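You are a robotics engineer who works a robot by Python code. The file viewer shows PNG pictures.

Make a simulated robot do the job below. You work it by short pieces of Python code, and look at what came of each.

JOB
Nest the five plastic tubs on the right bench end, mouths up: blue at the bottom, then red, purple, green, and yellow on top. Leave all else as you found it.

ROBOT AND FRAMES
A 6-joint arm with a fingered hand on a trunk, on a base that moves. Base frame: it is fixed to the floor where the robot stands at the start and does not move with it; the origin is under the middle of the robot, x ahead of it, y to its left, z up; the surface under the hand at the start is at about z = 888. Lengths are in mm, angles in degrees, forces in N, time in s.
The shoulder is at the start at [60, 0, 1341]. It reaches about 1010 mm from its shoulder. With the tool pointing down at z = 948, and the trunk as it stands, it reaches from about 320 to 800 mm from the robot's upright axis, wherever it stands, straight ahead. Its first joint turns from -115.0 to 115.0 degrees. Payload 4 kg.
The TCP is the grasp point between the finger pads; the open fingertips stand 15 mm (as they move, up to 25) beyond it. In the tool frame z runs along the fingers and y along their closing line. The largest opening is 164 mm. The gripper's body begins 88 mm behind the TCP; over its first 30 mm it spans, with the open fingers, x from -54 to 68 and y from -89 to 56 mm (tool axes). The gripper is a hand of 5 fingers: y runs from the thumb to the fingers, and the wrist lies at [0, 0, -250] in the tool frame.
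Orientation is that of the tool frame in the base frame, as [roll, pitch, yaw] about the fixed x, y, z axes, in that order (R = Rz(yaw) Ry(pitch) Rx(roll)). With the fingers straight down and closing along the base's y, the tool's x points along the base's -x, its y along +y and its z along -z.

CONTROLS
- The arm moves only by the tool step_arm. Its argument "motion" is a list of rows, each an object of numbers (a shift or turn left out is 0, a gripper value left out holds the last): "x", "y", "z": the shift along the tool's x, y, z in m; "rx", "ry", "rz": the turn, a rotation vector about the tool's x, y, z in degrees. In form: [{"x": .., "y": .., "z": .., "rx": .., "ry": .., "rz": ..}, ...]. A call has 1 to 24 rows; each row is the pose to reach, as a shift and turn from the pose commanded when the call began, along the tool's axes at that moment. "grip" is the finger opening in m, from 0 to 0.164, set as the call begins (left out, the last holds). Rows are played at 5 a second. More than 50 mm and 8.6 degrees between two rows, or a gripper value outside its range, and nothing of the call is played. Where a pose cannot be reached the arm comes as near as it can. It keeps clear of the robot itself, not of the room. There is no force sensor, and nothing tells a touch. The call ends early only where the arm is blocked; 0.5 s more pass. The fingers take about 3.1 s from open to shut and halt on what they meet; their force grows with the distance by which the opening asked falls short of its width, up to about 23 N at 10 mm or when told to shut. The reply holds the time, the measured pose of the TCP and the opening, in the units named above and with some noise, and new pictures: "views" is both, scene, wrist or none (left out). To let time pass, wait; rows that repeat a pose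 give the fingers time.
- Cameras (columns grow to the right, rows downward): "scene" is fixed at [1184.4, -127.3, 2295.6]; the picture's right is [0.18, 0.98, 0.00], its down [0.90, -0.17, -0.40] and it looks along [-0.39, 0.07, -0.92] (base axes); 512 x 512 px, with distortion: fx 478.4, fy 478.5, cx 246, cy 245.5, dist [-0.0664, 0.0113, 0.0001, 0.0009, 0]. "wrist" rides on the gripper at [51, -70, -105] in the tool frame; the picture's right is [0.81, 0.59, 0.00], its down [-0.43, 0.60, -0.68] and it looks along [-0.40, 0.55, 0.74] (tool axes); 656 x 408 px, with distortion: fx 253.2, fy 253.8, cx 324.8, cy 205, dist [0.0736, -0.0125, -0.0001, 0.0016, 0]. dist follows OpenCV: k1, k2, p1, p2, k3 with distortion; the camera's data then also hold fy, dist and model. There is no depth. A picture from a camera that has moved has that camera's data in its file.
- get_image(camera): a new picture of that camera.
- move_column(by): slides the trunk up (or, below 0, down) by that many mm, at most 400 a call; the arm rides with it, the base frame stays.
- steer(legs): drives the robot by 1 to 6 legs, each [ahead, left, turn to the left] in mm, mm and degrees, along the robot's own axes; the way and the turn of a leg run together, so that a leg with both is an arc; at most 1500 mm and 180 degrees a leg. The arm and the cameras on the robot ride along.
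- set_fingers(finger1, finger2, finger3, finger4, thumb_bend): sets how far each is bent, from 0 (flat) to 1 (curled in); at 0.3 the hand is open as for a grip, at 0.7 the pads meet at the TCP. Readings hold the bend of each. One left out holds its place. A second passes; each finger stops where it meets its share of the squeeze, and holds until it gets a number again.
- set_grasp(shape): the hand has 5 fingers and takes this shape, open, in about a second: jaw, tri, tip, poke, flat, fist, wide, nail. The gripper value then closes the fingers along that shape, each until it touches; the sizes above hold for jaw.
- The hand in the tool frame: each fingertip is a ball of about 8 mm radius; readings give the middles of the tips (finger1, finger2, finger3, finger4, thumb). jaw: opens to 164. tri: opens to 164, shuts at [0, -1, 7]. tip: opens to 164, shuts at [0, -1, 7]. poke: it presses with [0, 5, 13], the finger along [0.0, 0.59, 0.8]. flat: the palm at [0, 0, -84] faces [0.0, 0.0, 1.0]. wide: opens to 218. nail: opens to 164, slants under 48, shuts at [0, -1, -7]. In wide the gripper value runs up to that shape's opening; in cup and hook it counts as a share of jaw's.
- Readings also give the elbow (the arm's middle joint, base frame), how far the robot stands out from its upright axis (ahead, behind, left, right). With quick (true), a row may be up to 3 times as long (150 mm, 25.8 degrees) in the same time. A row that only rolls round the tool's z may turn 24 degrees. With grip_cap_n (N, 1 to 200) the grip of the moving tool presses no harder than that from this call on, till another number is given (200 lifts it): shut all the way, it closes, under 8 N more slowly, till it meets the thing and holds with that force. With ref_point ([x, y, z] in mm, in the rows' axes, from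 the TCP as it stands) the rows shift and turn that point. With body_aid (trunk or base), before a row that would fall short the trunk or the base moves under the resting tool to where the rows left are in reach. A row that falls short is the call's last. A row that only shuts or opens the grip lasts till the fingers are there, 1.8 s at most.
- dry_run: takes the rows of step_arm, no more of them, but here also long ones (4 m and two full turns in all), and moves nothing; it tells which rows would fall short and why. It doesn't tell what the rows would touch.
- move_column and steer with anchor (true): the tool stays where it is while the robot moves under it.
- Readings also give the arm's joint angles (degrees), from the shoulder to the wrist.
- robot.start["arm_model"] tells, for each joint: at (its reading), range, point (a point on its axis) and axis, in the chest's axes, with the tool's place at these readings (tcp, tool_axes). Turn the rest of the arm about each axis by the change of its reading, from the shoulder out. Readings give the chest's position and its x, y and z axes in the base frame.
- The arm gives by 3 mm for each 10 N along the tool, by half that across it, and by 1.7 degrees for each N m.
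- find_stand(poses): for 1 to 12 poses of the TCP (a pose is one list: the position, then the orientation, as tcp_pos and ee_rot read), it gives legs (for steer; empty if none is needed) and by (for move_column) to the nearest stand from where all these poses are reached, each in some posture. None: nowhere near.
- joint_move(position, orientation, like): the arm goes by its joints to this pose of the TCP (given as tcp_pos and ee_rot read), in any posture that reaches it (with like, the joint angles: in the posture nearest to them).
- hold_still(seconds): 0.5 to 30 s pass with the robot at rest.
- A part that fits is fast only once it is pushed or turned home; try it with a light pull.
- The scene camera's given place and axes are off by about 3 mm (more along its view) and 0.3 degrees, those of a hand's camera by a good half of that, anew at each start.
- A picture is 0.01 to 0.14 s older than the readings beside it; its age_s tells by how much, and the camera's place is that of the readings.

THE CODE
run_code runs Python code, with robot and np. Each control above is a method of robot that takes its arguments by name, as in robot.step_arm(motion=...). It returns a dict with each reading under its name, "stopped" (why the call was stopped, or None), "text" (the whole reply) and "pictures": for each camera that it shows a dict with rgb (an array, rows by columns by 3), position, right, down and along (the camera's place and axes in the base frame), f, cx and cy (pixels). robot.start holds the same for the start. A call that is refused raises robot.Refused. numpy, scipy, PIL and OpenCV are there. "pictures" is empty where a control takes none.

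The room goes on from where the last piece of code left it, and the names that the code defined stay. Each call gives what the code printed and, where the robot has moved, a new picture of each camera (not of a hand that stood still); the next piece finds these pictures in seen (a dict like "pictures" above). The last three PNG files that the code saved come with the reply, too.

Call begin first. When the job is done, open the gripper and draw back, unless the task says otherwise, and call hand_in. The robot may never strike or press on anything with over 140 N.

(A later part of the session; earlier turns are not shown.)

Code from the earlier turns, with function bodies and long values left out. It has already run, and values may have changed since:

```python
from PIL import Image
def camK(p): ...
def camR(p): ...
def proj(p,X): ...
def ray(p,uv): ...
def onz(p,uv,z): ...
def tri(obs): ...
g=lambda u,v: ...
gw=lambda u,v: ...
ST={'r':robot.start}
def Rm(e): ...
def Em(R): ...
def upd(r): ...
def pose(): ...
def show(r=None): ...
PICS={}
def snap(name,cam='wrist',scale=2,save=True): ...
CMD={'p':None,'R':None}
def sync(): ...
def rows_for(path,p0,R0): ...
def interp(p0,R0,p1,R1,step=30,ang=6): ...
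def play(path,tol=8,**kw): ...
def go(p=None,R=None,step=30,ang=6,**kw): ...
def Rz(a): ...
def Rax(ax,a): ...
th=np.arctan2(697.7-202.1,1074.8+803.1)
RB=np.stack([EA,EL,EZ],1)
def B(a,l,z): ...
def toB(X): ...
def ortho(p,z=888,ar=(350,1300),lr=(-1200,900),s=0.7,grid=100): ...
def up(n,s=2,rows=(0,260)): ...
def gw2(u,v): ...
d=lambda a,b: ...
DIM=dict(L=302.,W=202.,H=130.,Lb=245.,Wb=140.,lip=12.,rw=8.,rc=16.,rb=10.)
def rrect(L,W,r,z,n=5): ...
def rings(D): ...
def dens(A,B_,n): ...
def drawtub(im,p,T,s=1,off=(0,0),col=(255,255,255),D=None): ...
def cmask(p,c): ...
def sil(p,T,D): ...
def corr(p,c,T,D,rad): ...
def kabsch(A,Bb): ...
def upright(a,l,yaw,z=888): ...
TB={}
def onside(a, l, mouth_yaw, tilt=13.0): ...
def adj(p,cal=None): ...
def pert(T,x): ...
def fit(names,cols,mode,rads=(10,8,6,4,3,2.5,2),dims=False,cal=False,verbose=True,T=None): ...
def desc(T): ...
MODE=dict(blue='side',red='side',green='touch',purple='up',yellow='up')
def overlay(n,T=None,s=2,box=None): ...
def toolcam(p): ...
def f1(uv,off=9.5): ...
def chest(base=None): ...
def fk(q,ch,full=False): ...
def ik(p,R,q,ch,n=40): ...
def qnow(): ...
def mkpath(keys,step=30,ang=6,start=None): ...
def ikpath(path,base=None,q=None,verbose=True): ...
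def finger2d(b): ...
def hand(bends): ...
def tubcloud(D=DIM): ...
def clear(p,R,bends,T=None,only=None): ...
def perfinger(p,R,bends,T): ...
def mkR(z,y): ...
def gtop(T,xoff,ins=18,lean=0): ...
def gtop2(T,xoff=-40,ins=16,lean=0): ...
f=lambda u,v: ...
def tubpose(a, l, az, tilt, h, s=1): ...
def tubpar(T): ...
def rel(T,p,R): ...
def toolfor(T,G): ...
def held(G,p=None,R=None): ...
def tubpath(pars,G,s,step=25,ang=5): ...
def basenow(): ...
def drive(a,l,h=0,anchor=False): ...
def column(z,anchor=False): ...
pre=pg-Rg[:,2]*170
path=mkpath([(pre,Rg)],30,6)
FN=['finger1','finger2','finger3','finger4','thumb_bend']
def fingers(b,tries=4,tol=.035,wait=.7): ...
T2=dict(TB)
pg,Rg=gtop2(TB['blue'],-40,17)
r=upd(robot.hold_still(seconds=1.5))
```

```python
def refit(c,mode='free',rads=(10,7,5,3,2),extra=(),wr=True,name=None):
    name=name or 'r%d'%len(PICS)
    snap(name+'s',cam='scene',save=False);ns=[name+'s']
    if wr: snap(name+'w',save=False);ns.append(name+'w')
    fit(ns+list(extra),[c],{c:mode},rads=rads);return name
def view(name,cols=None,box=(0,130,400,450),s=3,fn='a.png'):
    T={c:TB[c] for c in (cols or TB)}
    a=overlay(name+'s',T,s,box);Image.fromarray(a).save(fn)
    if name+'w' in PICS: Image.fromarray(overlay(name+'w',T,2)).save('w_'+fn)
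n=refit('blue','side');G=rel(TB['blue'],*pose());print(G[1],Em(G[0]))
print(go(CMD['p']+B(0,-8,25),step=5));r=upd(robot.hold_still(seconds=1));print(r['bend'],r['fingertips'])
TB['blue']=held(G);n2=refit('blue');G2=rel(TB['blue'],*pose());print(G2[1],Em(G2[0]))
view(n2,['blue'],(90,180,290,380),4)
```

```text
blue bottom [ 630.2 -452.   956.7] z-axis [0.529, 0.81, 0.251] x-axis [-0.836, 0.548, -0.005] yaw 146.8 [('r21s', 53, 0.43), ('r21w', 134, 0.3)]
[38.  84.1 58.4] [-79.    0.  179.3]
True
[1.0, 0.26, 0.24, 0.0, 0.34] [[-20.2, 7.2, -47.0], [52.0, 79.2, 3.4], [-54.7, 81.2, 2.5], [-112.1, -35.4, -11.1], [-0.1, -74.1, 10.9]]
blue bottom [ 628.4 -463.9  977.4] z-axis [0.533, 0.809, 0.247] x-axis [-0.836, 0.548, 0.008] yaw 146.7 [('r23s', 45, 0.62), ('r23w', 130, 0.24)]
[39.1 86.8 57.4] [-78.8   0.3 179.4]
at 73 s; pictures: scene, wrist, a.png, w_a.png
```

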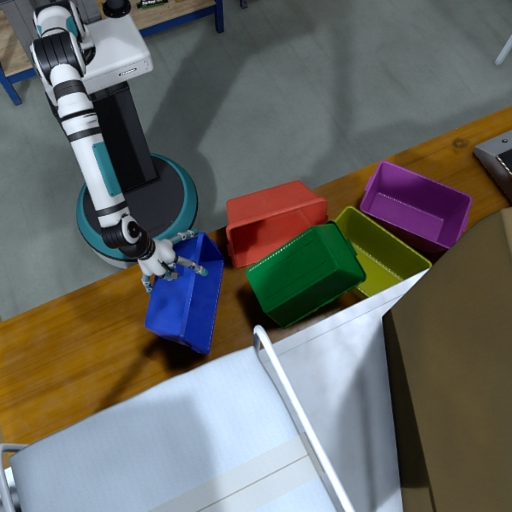

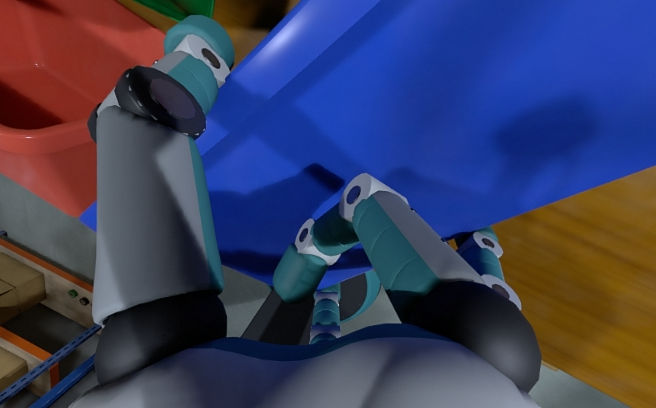

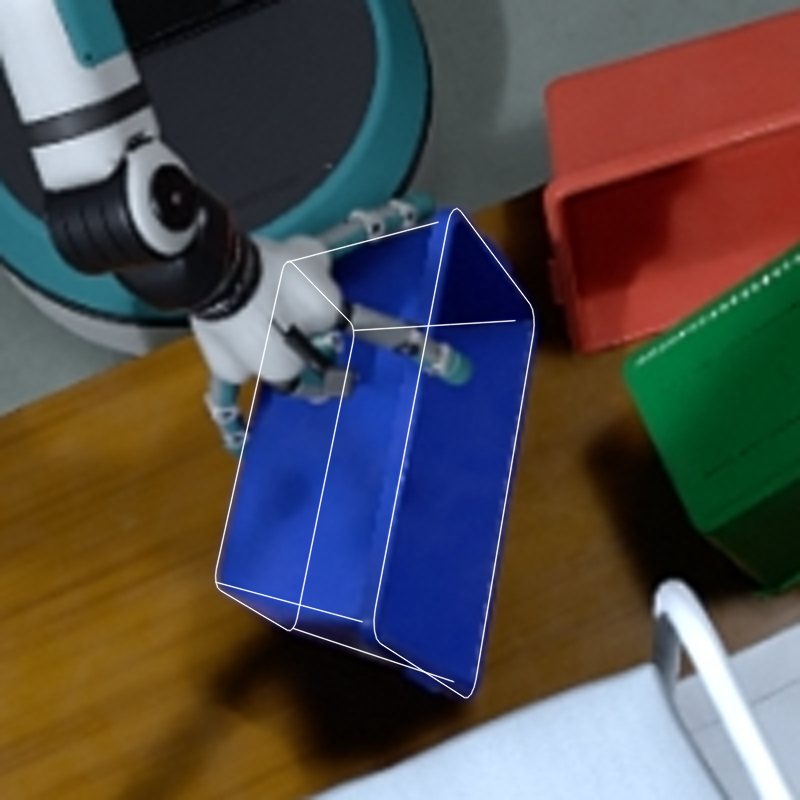

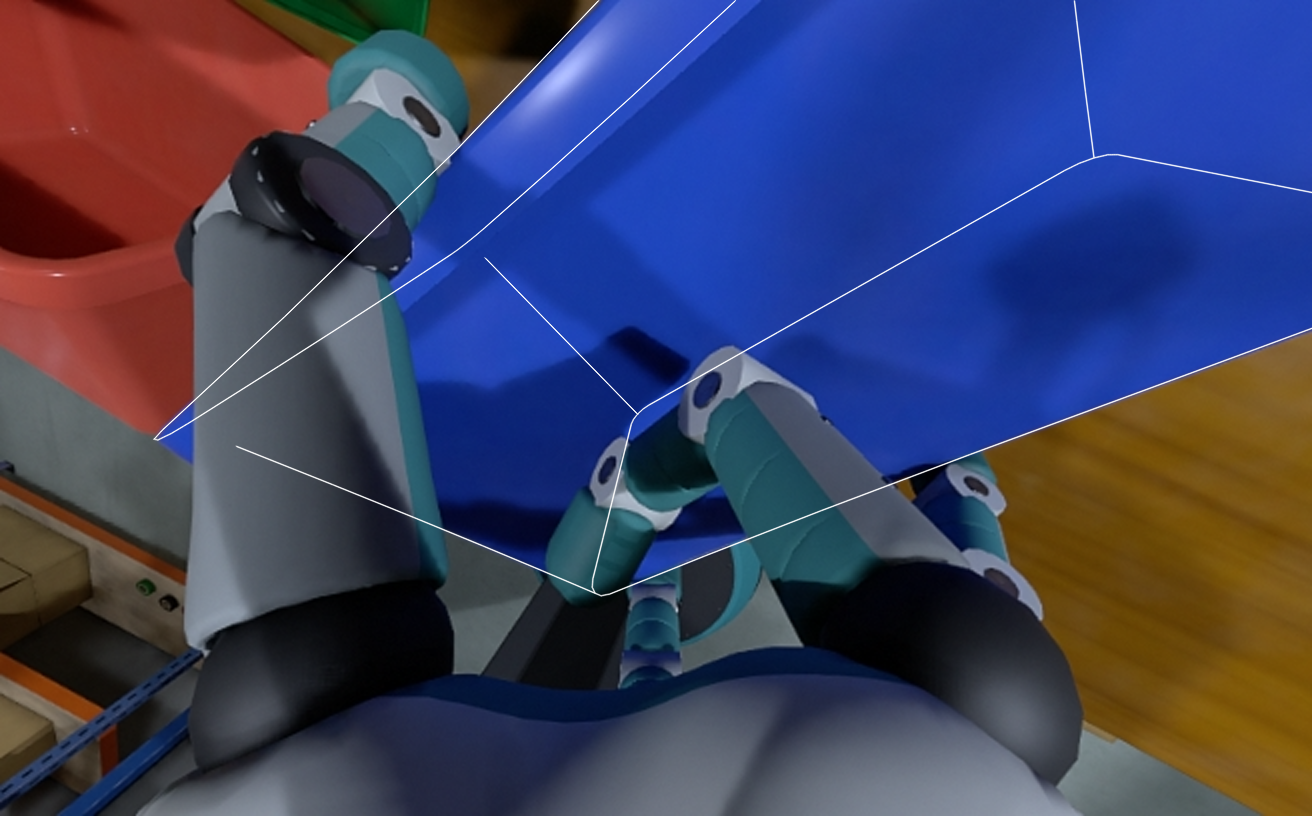

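```python
G=G2;x0,s=tubpar(TB['blue']);print(x0)
p1=tubpath([x0,[720,-560,35,70,22],[750,-570,27,50,22]],G,s,step=15,ang=3)
Q=ikpath(p1)
p2=tubpath([[750,-570,27,50,22],[770,-570,25,13,22],[770,-570,25,13,0]],G,s,step=15,ang=3)
b=basenow();b[3]=1140;ikpath(p2,b,Q[-1])
print(play(p1));print(ST['r']['bend'],ST['r']['fingertips'])
column(1140,anchor=True);show()
TB['blue']=held(G);n2=refit('blue');G2=rel(TB['blue'],*pose());print(G2[1],Em(G2[0]),tubpar(TB['blue']))
view(n2,['blue'],(30,180,270,420),4)
```

```text
[ 637.3 -449.5   56.6   75.7   20.4]
err 0.0 first [ 6.  56.7 70.1 32.9 44.3 97.9] last [18.9 62.4 70.5 81.5 34.1 68.4] margin [93.1 74.7 47.8 82.5 36.3 59.4] min|q6| 34 maxstep 7
err 0.0 first [19.7 43.9 74.6 66.8 39.3 88. ] last [ 27.4  55.3  90.1 121.9  67.9  29.4] margin [84.6 60.9 55.6 42.1 13.1 84. ] min|q6| 39 maxstep 7
True
[1.0, 0.26, 0.24, 0.0, 0.34] [[-20.2, 7.2, -47.0], [52.7, 80.0, 3.3], [-54.7, 81.2, 2.5], [-112.1, -35.4, -11.1], [-0.1, -74.1, 10.9]]
base [-151.7 -429.     0.2 1141.6] tcp [ 703.6 -550.7 1066.8]
{'time_s': 81.7, 'tcp_pos': [820.8, -352.9, 1066.8], 'ee_rot': [-128.9, 0.3, -48.5], 'width': 86.2, 'bend': [1.0, 0.26, 0.24, 0.0, 0.34], 'joint angles': [18.8, 44.1, 0.0, 72.1, 60.0, 39.8, 94.7], 'robot x, y, heading': [-37.2, -453.5, 15.0], 'chest position': [-33.8, -454.8, 1141.6]}
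blue bottom [ 713.5 -587.6  961. ] z-axis [0.682, 0.347, 0.644] x-axis [-0.457, 0.889, 0.005] yaw 117.2 [('r25s', 31, 0.52), ('r25w', 133, 0.19)]
[38.  87.  60.3] [-79.    0.4 179.7] (array([ 752.5, -567.2,   27. ,   49.9,   20.8]), 1)
at 82 s; pictures: scene, wrist, a.png, w_a.png
```

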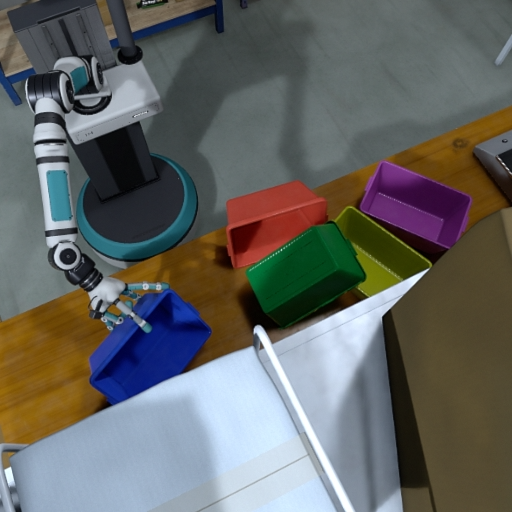

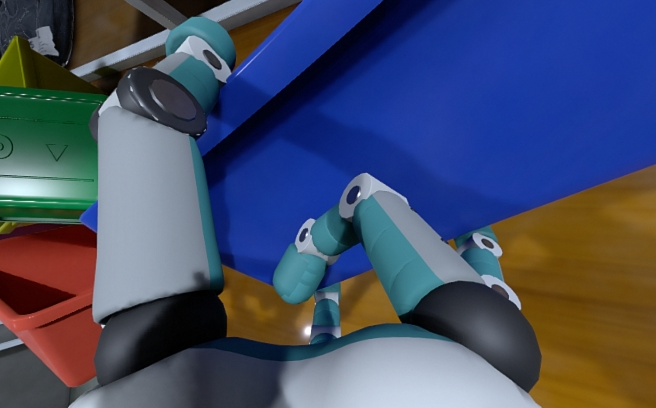

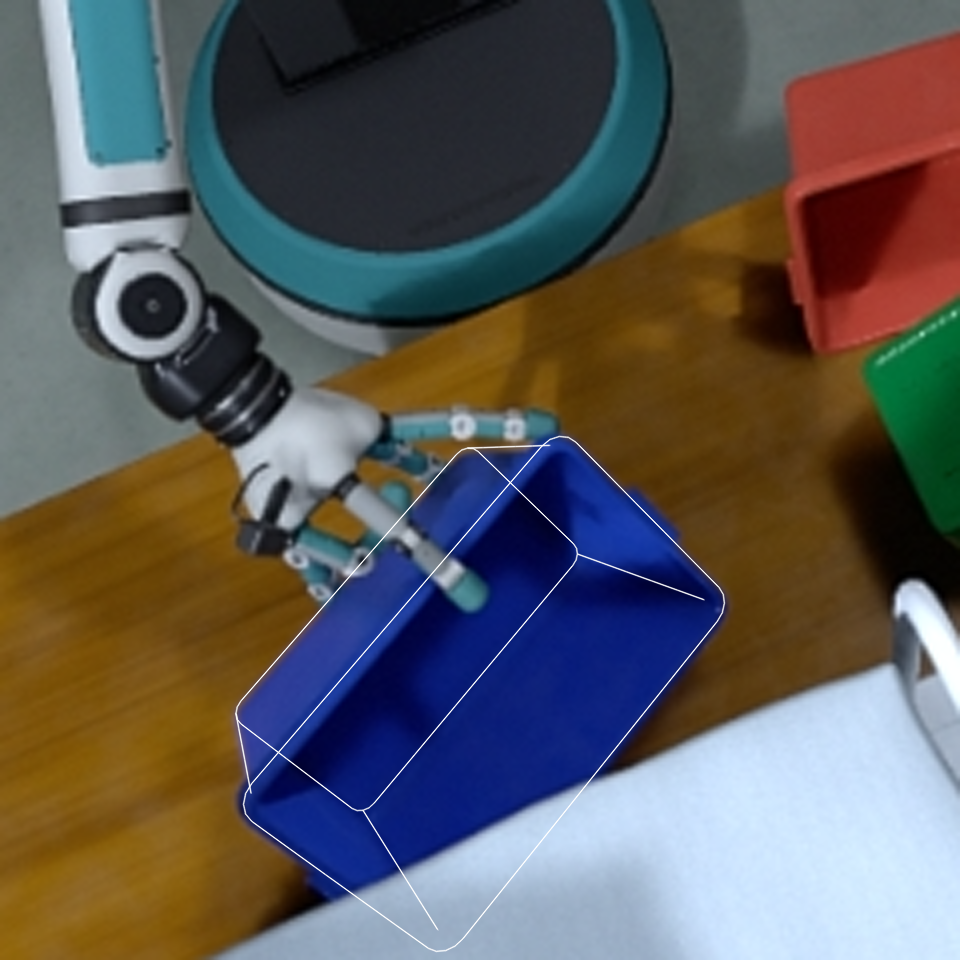

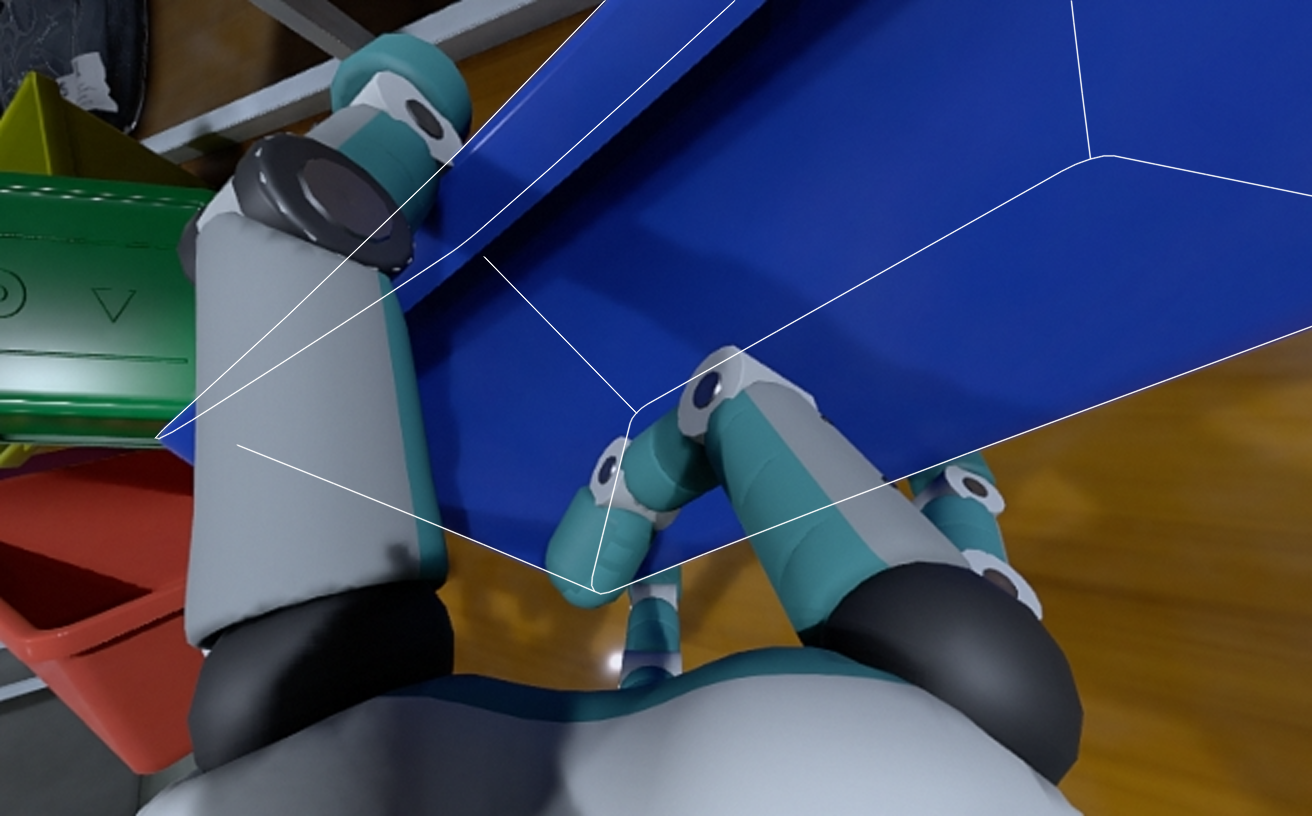

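```python
G=G2;x0,s=tubpar(held(G))
p2=tubpath([x0,[760,-570,25,11,20],[760,-570,25,11,8]],G,s,step=12,ang=2.5);ikpath(p2)
print(clear(*toolfor(tubpose(760,-570,25,11,0,s),G),[1,.25,.25,0,.34],T={}))
print(play(p2));upd(robot.hold_still(seconds=.5));show()
TB['blue']=held(G);n2=refit('blue');G2=rel(TB['blue'],*pose());print(G2[1],Em(G2[0]),tubpar(TB['blue']))
view(n2,['blue'],(0,180,240,420),4)
```

```text
err 0.0 first [19.4 43.2 75.3 66.3 38.9 88.3] last [ 28.4  54.2  93.5 122.8  71.2  27. ] margin [83.6 59.9 52.7 41.2  9.8 83.7] min|q6| 39 maxstep 6
{'bench': (13, '2.2'), 'rack': (312, '2.2')}
True
{'time_s': 86.0, 'tcp_pos': [759.1, -408.7, 995.1], 'ee_rot': [-89.9, 0.2, -50.7], 'width': 85.9, 'bend': [1.0, 0.26, 0.24, 0.0, 0.34], 'joint angles': [28.2, 54.2, 0.0, 93.6, 123.1, 71.2, 26.8], 'robot x, y, heading': [-37.2, -453.5, 15.0], 'chest position': [-34.0, -455.3, 1141.6]}
blue bottom [ 700.1 -598.7  906.6] z-axis [0.183, 0.085, 0.979] x-axis [-0.429, 0.903, 0.001] yaw 115.4 [('r27s', 59, 0.35), ('r27w', 117, 0.26)]
[38.5 88.5 59.8] [-78.3   0.9 179.9] (array([ 760.6, -570. ,   25. ,   11.6,    5.6]), 1)
at 86 s; pictures: scene, wrist, a.png, w_a.png
```

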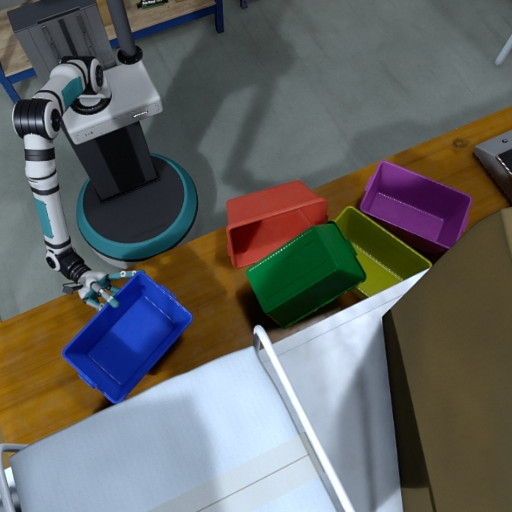

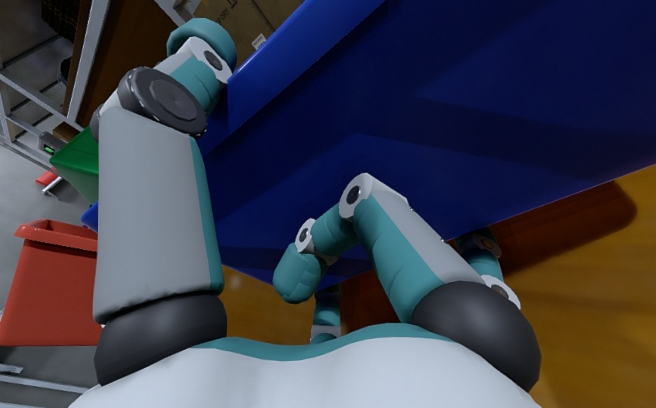

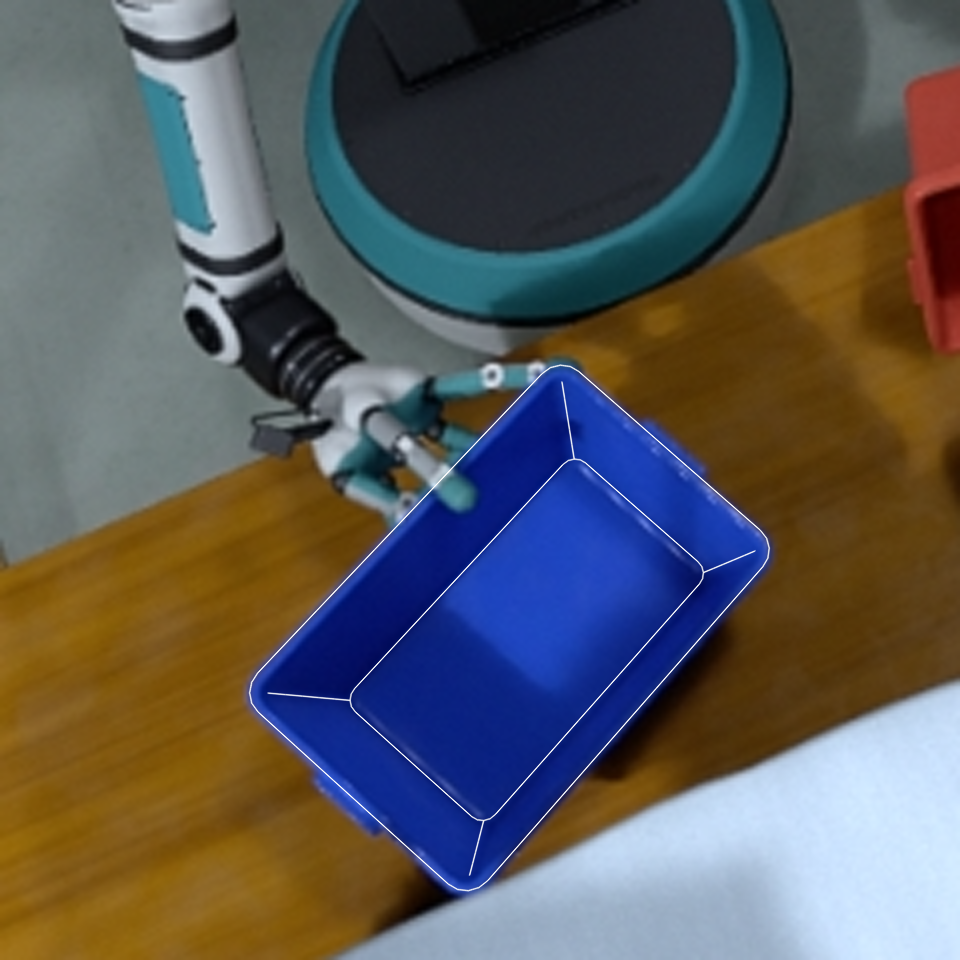

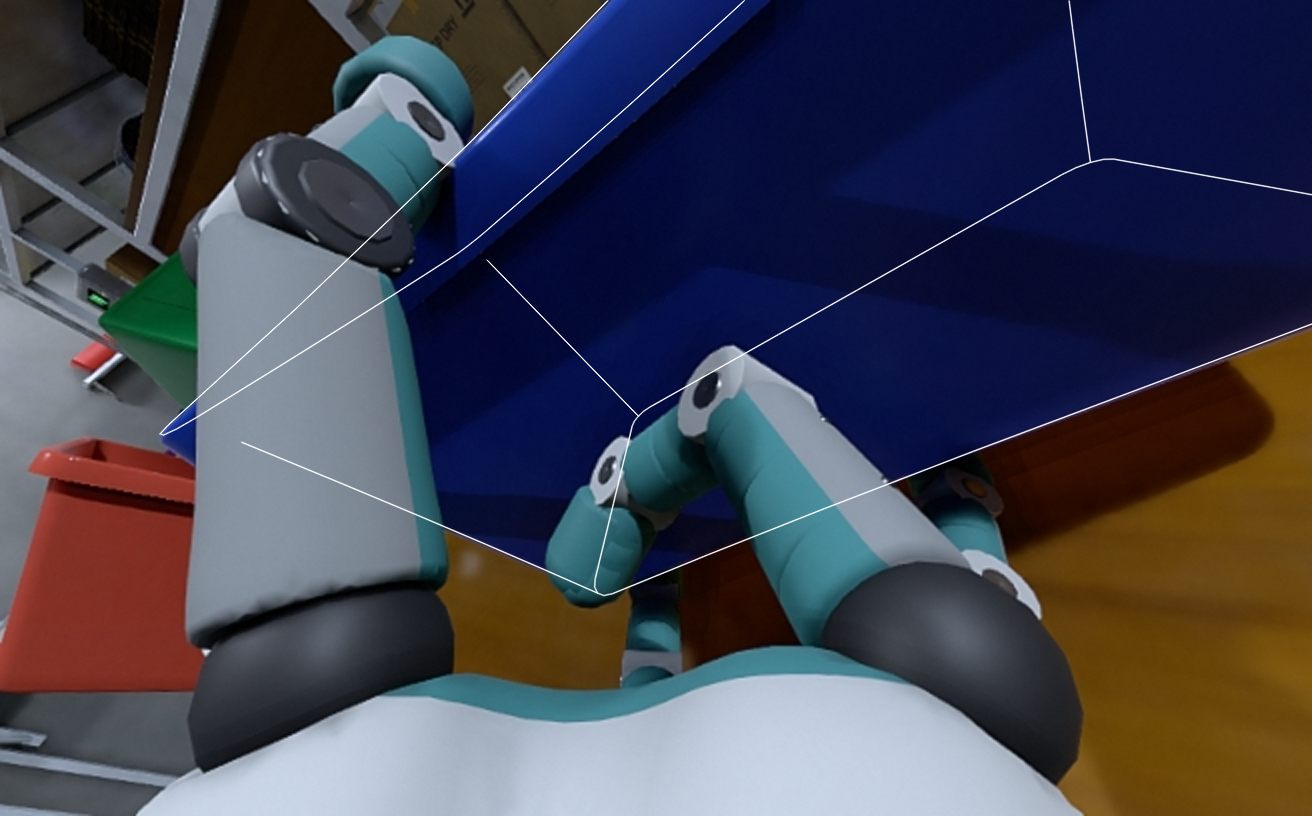

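```python
print(go(CMD['p']+[0,0,-6],step=3))
fingers([None,None,None,None,.1])
def tipsw():
    p,R=pose();return toB(np.array(ST['r']['fingertips'])@R.T+p)
print(tipsw())
dz=min(0,888+8+5-tipsw()[1:3,2].min());print(dz)
print(go(CMD['p']+[0,0,dz],step=3));snap('c1',save=False)
fingers([.68,None,None,None,None],tries=2);snap('c2',save=False)
print(go(CMD['p']-CMD['R'][:,2]*35,step=6));snap('c3',save=False);show()
Image.fromarray(np.vstack([PICS[k]['rgb'] for k in('c1','c2','c3')])).save('c.png')
TB['blue']=upright(700,-598,115);n2=refit('blue','up',wr=False);view(n2,['blue'],(0,180,240,420),4)
```

```text
True
[1.0, 0.26, 0.24, 0.0, 0.27] [[-20.2, 7.2, -47.0], [51.3, 80.4, 3.2], [-53.7, 80.9, 3.1], [-112.1, -35.4, -11.1], [-0.3, -106.5, -2.1]]
[[ 580.4 -590.5  982. ]
 [ 656.1 -634.4  909. ]
 [ 612.5 -538.9  908.7]
 [ 574.7 -492.2 1025. ]
 [ 628.9 -590.5 1096. ]]
-7.717460697855813
True
[0.68, 0.26, 0.24, 0.0, 0.21] [[10.6, -4.4, 6.6], [52.0, 80.5, 3.6], [-53.7, 80.9, 3.1], [-112.1, -35.4, -11.1], [0.3, -113.8, -9.3]]
True
{'time_s': 94.7, 'tcp_pos': [731.1, -431.7, 981.3], 'ee_rot': [-89.6, 0.1, -50.7], 'width': 96.7, 'bend': [0.68, 0.26, 0.24, 0.0, 0.21], 'joint angles': [31.2, 54.2, 0.0, 97.3, 121.4, 74.8, 24.1], 'robot x, y, heading': [-37.2, -453.5, 15.0], 'chest position': [-34.3, -455.1, 1141.8]}
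blue bottom [ 718.  -594.2  888. ] z-axis [0.0, -0.0, 1.0] x-axis [-0.316, 0.949, 0.0] yaw 108.4 [('r32s', 13, 0.13)]
at 95 s; pictures: scene, wrist, c.png, a.png
```

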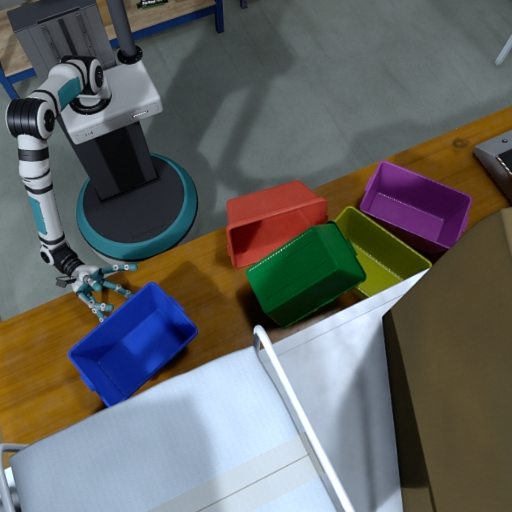

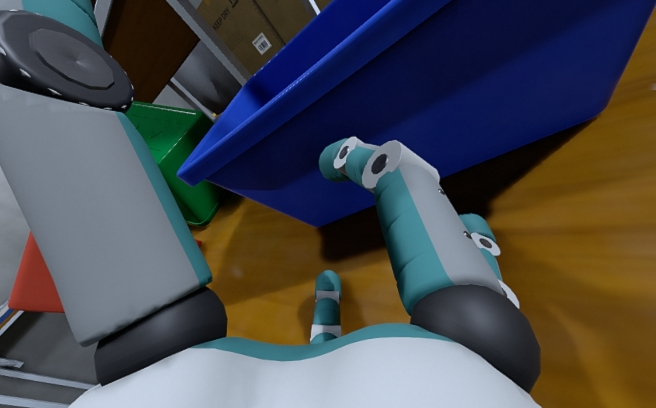

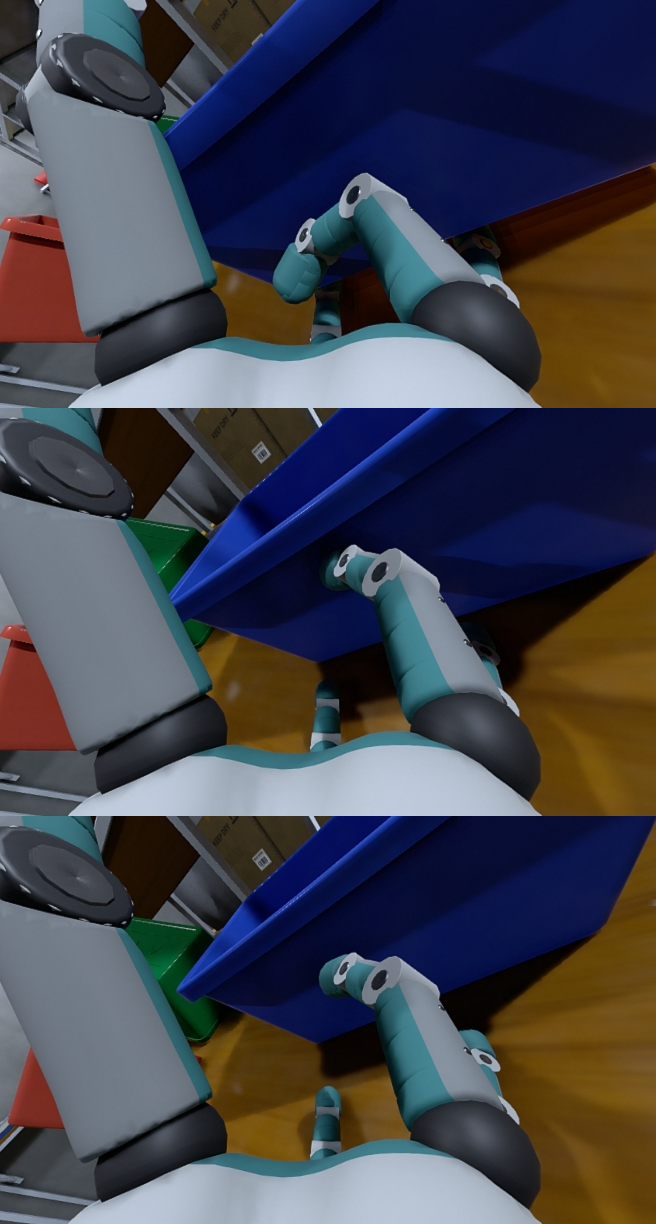

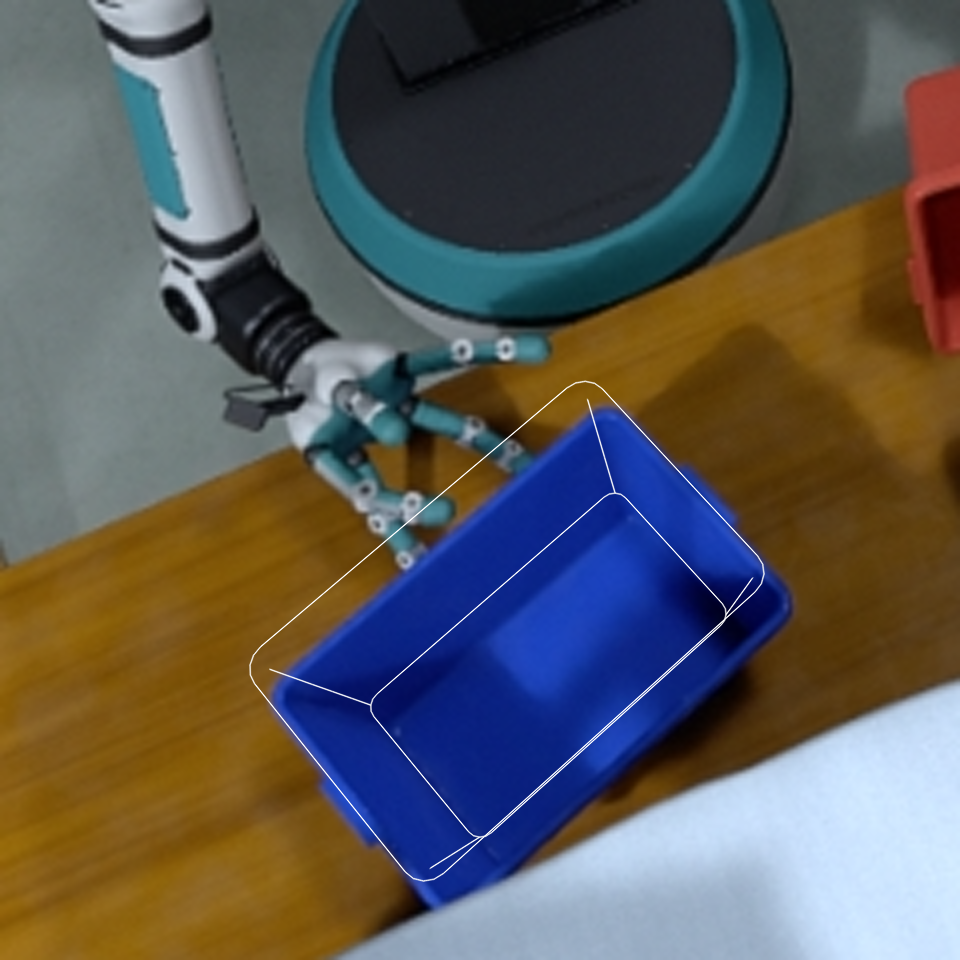

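```python
TB['blue']=upright(742,-580,112);n2=refit('blue','up',rads=(14,10,7,5,3,2))
print(go(CMD['p']-CMD['R'][:,2]*10+[0,0,60],step=15))
print(go(CMD['p']+[0,0,140],step=25))
column(1341)
def ginside(T,depth=38,flip=1,off=8):
    R,t=T;Rg=mkR(-R[:,2],flip*R[:,1]);return t+R[:,2]*(DIM['H']-depth+7)+Rg[:,1]*off,Rg
for fl in(1,-1):
    pg,Rg=ginside(TB['blue'],flip=fl);print(fl,toB(Rg[:,1]));ikpath(mkpath([(B(540,-580,1250),Rg)]))
show()
```

```text
blue bottom [ 741.2 -584.2  884.7] z-axis [-0.005, -0.021, 1.0] x-axis [-0.32, 0.947, 0.019] yaw 108.7 [('r33s', 49, 0.31), ('r33w', 158, 0.53)]
True
True
base [-151.7 -429.     0.2 1339.8] tcp [ 588.3 -607.5 1380. ]
1 [-0.9 -0.3 -0. ]
err 0.0 first [ 31.9  27.9 103.5 109.8  61.1  45.8] last [ 14.1  39.1  69.    1.3  71.8 147.1] margin [80.1 40.3 43.5 54.2  9.2 24.9] min|q6| 42 maxstep 11
-1 [0.9 0.3 0. ]
err 0.0 first [ 33.   32.1 100.2 110.3  69.3  40.1] last [ 14.1  39.2  69.    1.3  71.8 -32.9] margin [ 76.4  50.1  39.3  53.7 -19.6 131.9] min|q6| 69 maxstep 4
{'time_s': 101.3, 'tcp_pos': [723.8, -437.3, 1380.0], 'ee_rot': [-89.6, 0.3, -50.8], 'width': 96.7, 'bend': [0.68, 0.26, 0.24, 0.0, 0.21], 'joint angles': [32.2, 29.5, 0.0, 103.4, 114.6, 66.3, 41.9], 'robot x, y, heading': [-37.2, -453.5, 15.0], 'chest position': [-35.0, -455.1, 1339.8]}
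at 101 s; pictures: scene, wrist
```

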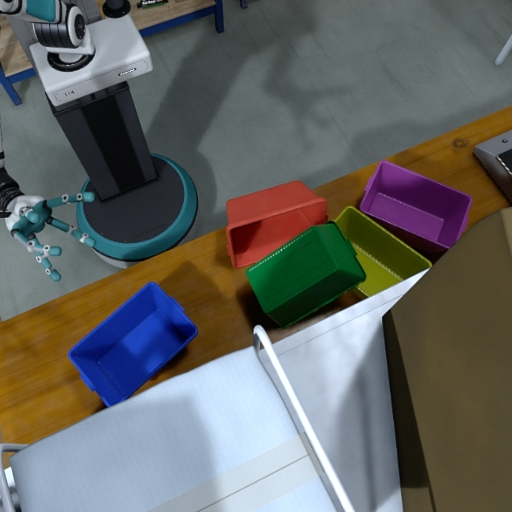

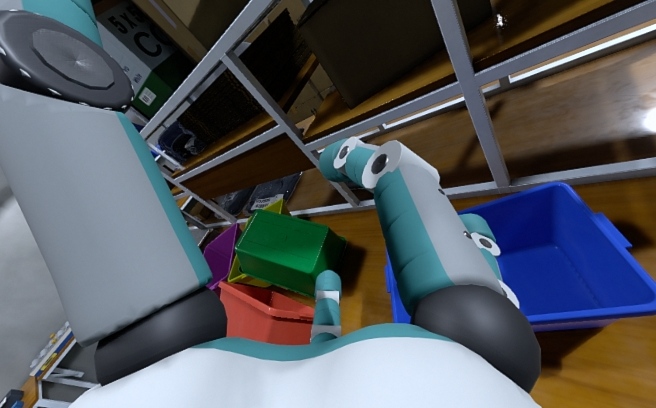

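```python
def Rdown(psi): return mkR([0,0,-1],RB@Rz(psi)@np.array([1,0,0.]))
def level(T,z=888):
    Rb=RB.T@T[0];c=toB(T[1]+T[0][:,2]*100);return upright(c[0],c[1],np.degrees(np.arctan2(Rb[1,0],Rb[0,0])),z)
path=mkpath([(B(520,-580,1250),Rdown(-155)),(B(480,-580,1220),Rdown(-70)),(B(480,-580,1220),Rdown(18))],30,7);ikpath(path)
print(play(path))
upd(robot.set_grasp(shape='jaw'));fingers([.5,.5,.5,.5,.5])
drive(70,-600,0)
TB['blue']=level(TB['blue']);pg,Rg=ginside(TB['blue'],flip=-1)
print(go(pg+[0,0,190],Rg));upd(robot.hold_still(seconds=.5))
n2=refit('blue','up',rads=(8,5,3,2));view(n2,['blue'],(0,180,240,420),4);show()
```

```text
err 0.0 first [ 32.   27.5 103.6 108.6  60.6  46.2] last [ 14.9  30.9  86.7   0.   62.4 -32.7] margin [80.  39.7 43.4 55.4 11.4 30.7] min|q6| 43 maxstep 12
True
[0.49, 0.48, 0.49, 0.48, 0.5] [[49.2, -16.5, 8.0], [30.5, 41.6, 8.4], [-30.4, 42.4, 8.4], [-49.8, -16.2, 7.9], [0.6, -49.0, 7.1]]
base [  69.6 -605.1    0.3 1339.5] tcp [ 702.7 -753.1 1221.4]
True
blue bottom [ 741.8 -584.7  887.8] z-axis [0.001, -0.002, 1.0] x-axis [-0.311, 0.951, 0.002] yaw 108.1 [('r35s', 42, 0.53), ('r35w', 92, 0.19)]
{'time_s': 118.3, 'tcp_pos': [872.7, -373.4, 1181.0], 'ee_rot': [-179.6, 0.1, 123.6], 'width': 42.5, 'bend': [0.5, 0.5, 0.5, 0.5, 0.5], 'joint angles': [-1.5, 37.1, 0.0, 82.4, -0.1, 60.6, -17.1], 'robot x, y, heading': [221.7, -567.2, 15.1], 'chest position': [224.3, -563.1, 1339.4]}
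at 118 s; pictures: scene, wrist, a.png, w_a.png
```

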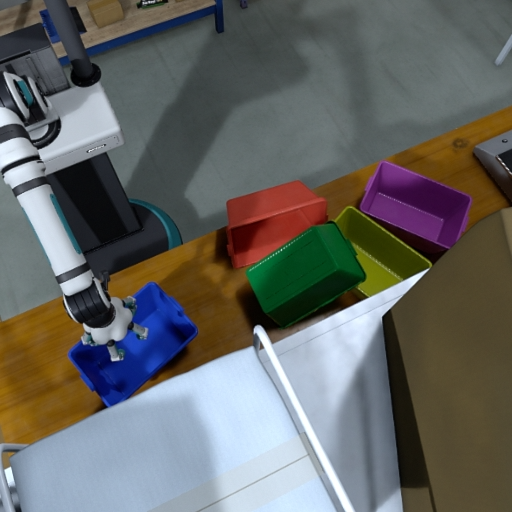

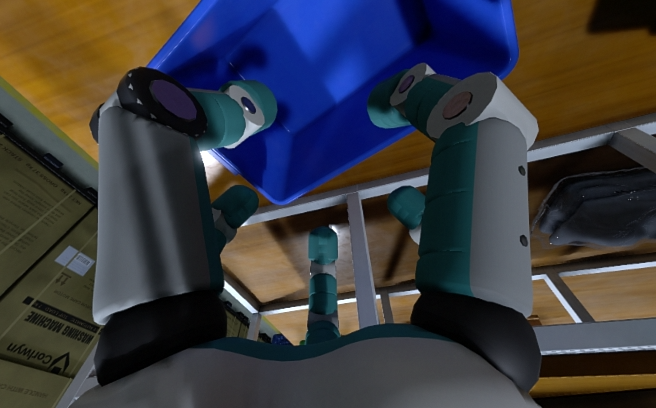

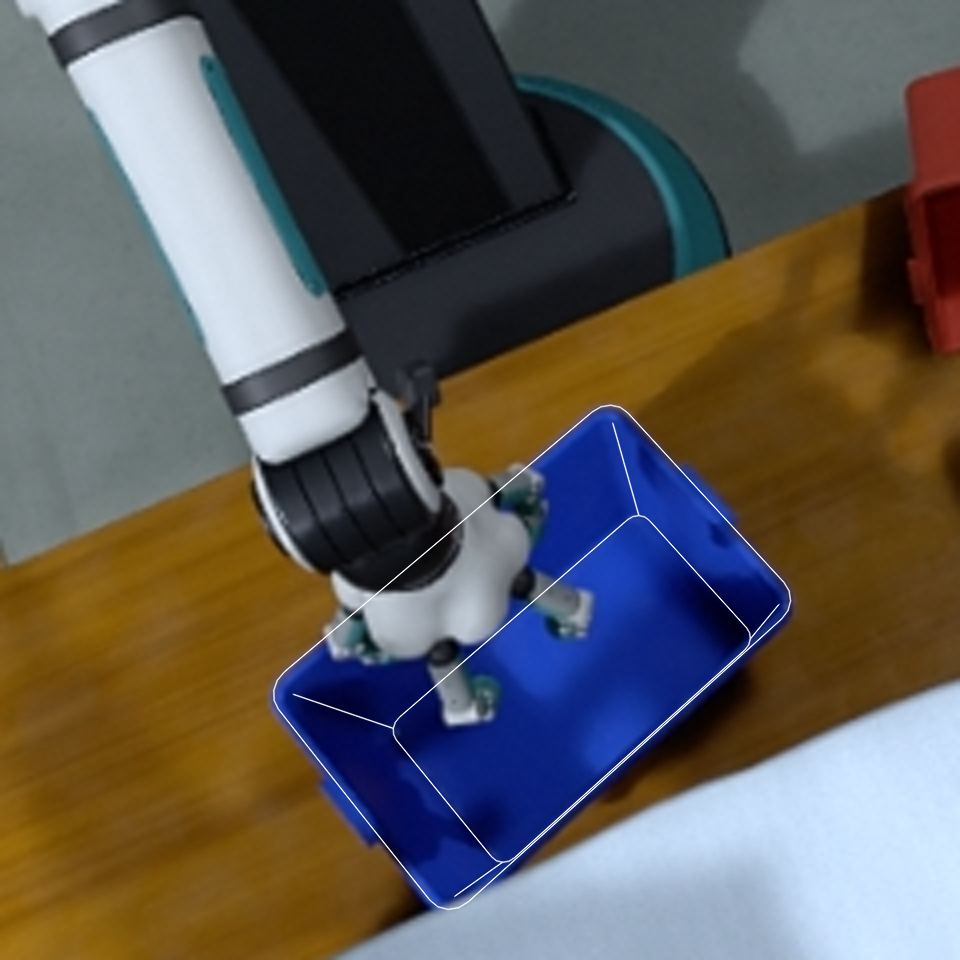

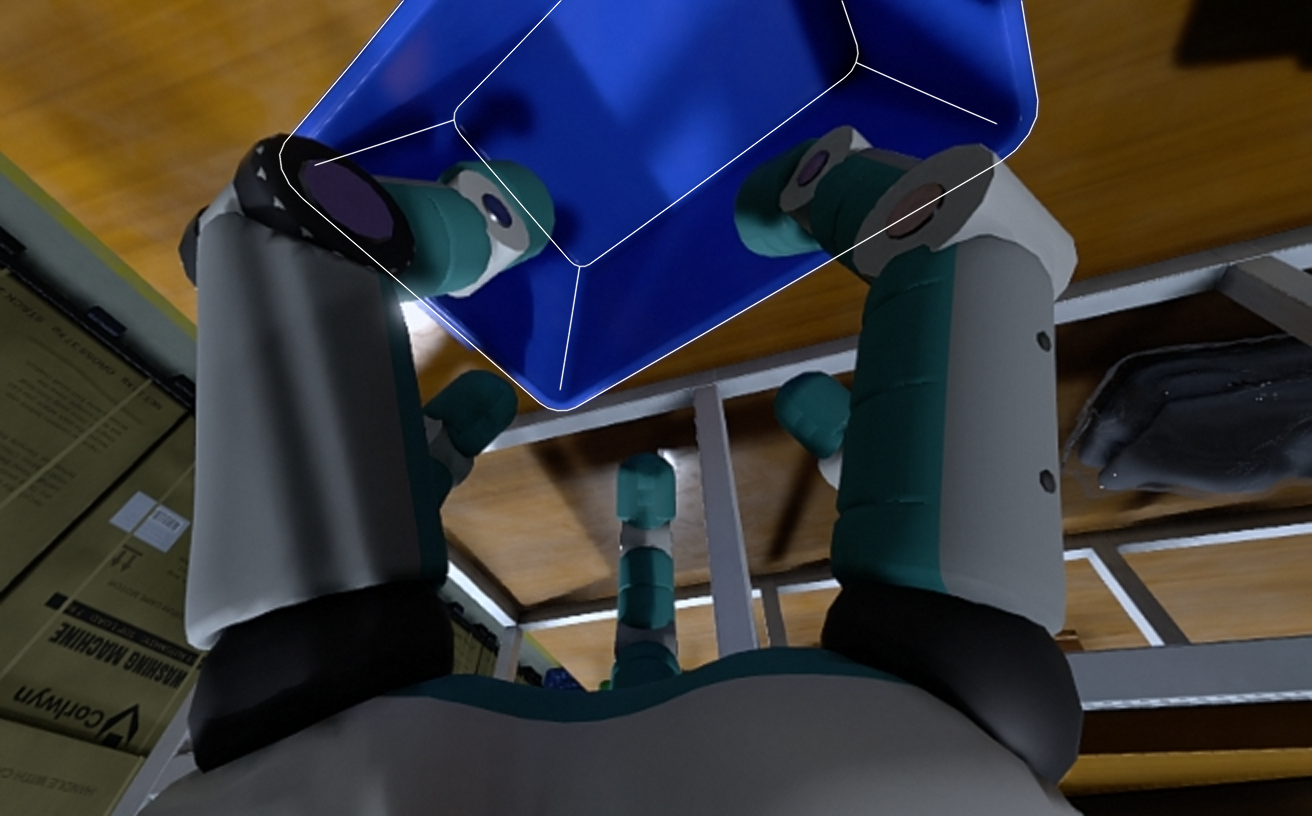

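```python
TB['blue']=level(TB['blue']);pg,Rg=ginside(TB['blue'],depth=45,flip=-1)
print(go(pg+[0,0,50],Rg));print(go(pg,Rg,step=12))
for b in (.38,.32,.27,.22):
    r=upd(robot.set_fingers(finger2=b,finger3=b,thumb_bend=b));r=upd(robot.hold_still(seconds=.5));print(b,r['bend'],r['fingertips'])
n2=refit('blue','free',rads=(8,5,3,2));view(n2,['blue'],(0,180,240,420),4);G=rel(TB['blue'],*pose());print(G[1],Em(G[0]))
```

```text
True
True
0.38 [0.5, 0.38, 0.38, 0.5, 0.4] [[47.3, -16.1, 7.1], [42.2, 58.9, 6.7], [-43.0, 59.4, 6.6], [-46.8, -15.2, 6.8], [0.9, -74.7, 7.2]]
0.32 [0.5, 0.33, 0.33, 0.5, 0.33] [[47.3, -16.1, 7.1], [50.1, 67.1, 8.0], [-51.1, 68.1, 6.2], [-46.8, -15.2, 6.8], [0.2, -86.5, 7.4]]
0.27 [0.5, 0.32, 0.32, 0.5, 0.32] [[47.3, -16.1, 7.1], [52.2, 68.0, 9.2], [-51.9, 69.2, 7.5], [-46.8, -15.2, 6.8], [-0.1, -84.8, 7.5]]
0.22 [0.5, 0.31, 0.31, 0.5, 0.35] [[47.3, -16.1, 7.1], [54.3, 67.6, 7.7], [-54.1, 69.5, 6.8], [-46.8, -15.2, 6.8], [-0.1, -84.9, 7.1]]
blue bottom [ 753.7 -581.9  893.7] z-axis [-0.055, -0.03, 0.998] x-axis [-0.309, 0.951, 0.012] yaw 108.0 [('r37s', 57, 0.19)]
[ 0.4  3.1 91.2] [176.7   0.6   0.2]
at 128 s; pictures: scene, wrist, a.png, w_a.png
```

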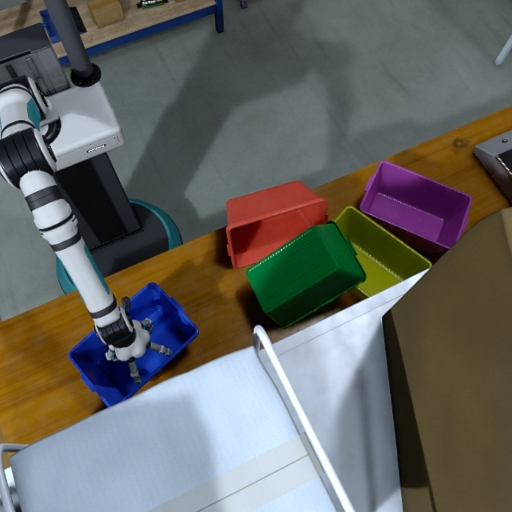

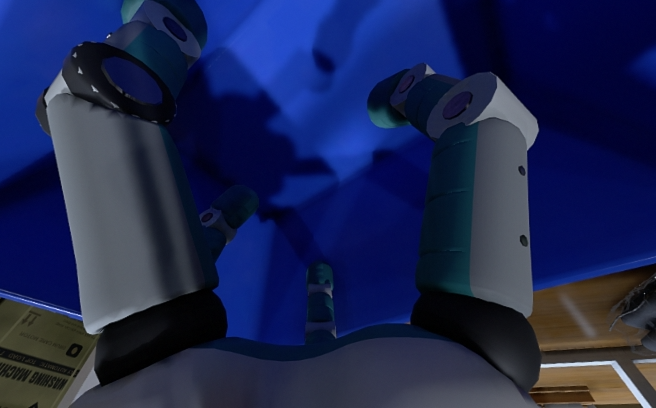

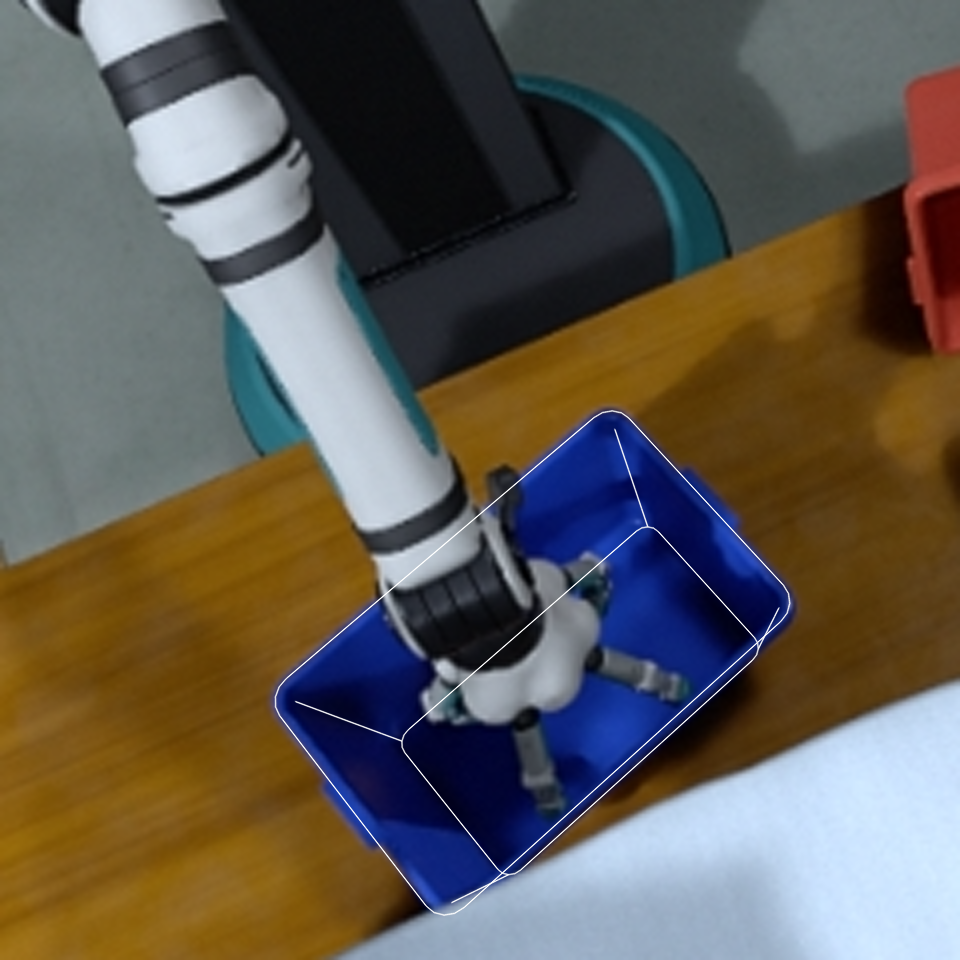

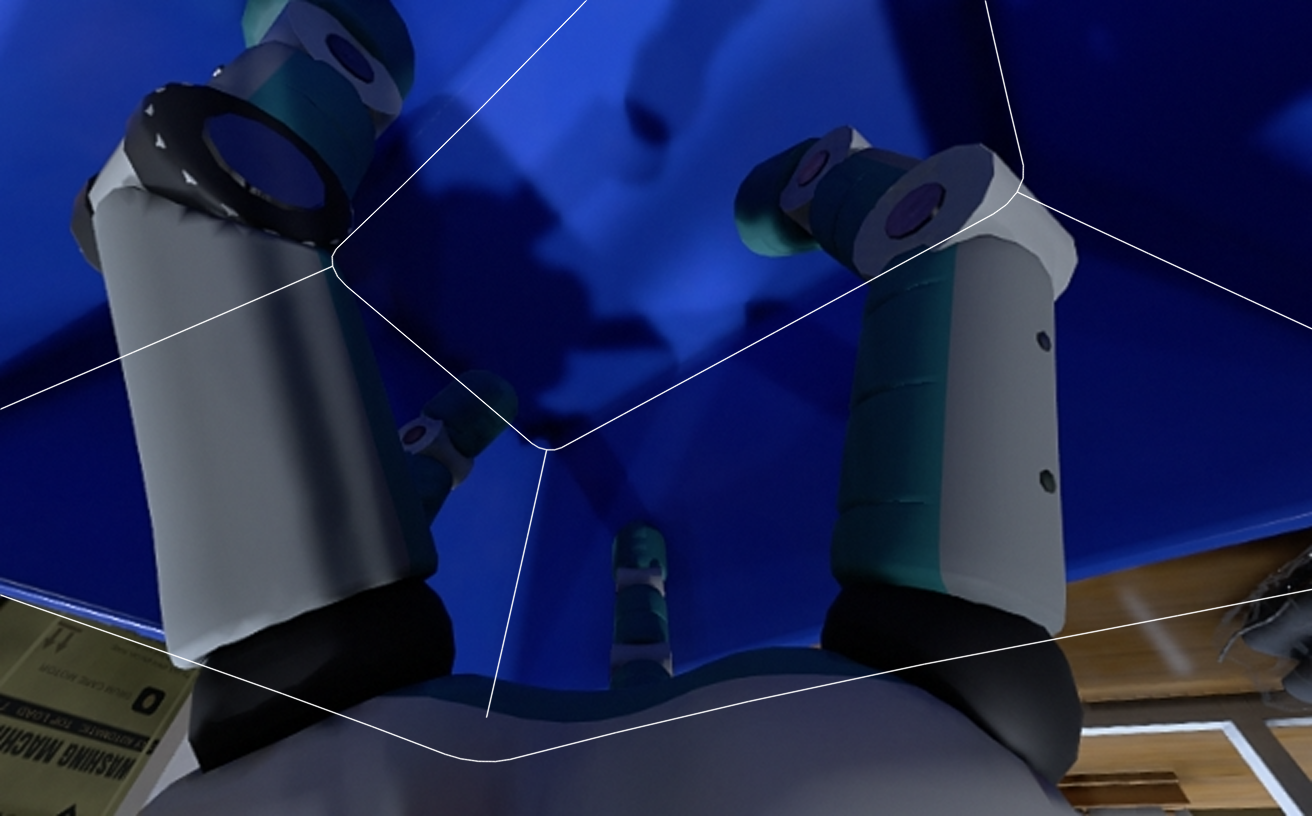

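```python
TB['blue']=upright(742.5,-584.5,108.1);G=rel(TB['blue'],CMD['p'],CMD['R'])
snap('i0',save=False)
print(go(CMD['p']+[0,0,20],step=4));r=upd(robot.hold_still(seconds=1.5));print(r['bend'],r['fingertips'])
snap('i1',save=False);TB['blue']=held(G);snap('s',cam='scene',save=False)
Image.fromarray(np.vstack([up('i0',2,(0,408)),up('i1',2,(0,408))])).save('a.png')
Image.fromarray(overlay('s',{'b':TB['blue']},4,(0,220,240,440))).save('b.png')
```

```text
True
[0.5, 0.31, 0.31, 0.5, 0.35] [[47.3, -16.1, 7.1], [54.3, 67.6, 7.7], [-55.9, 69.8, 6.0], [-46.8, -15.2, 6.8], [-0.1, -84.9, 7.1]]
at 130 s; pictures: scene, wrist, a.png, b.png
```

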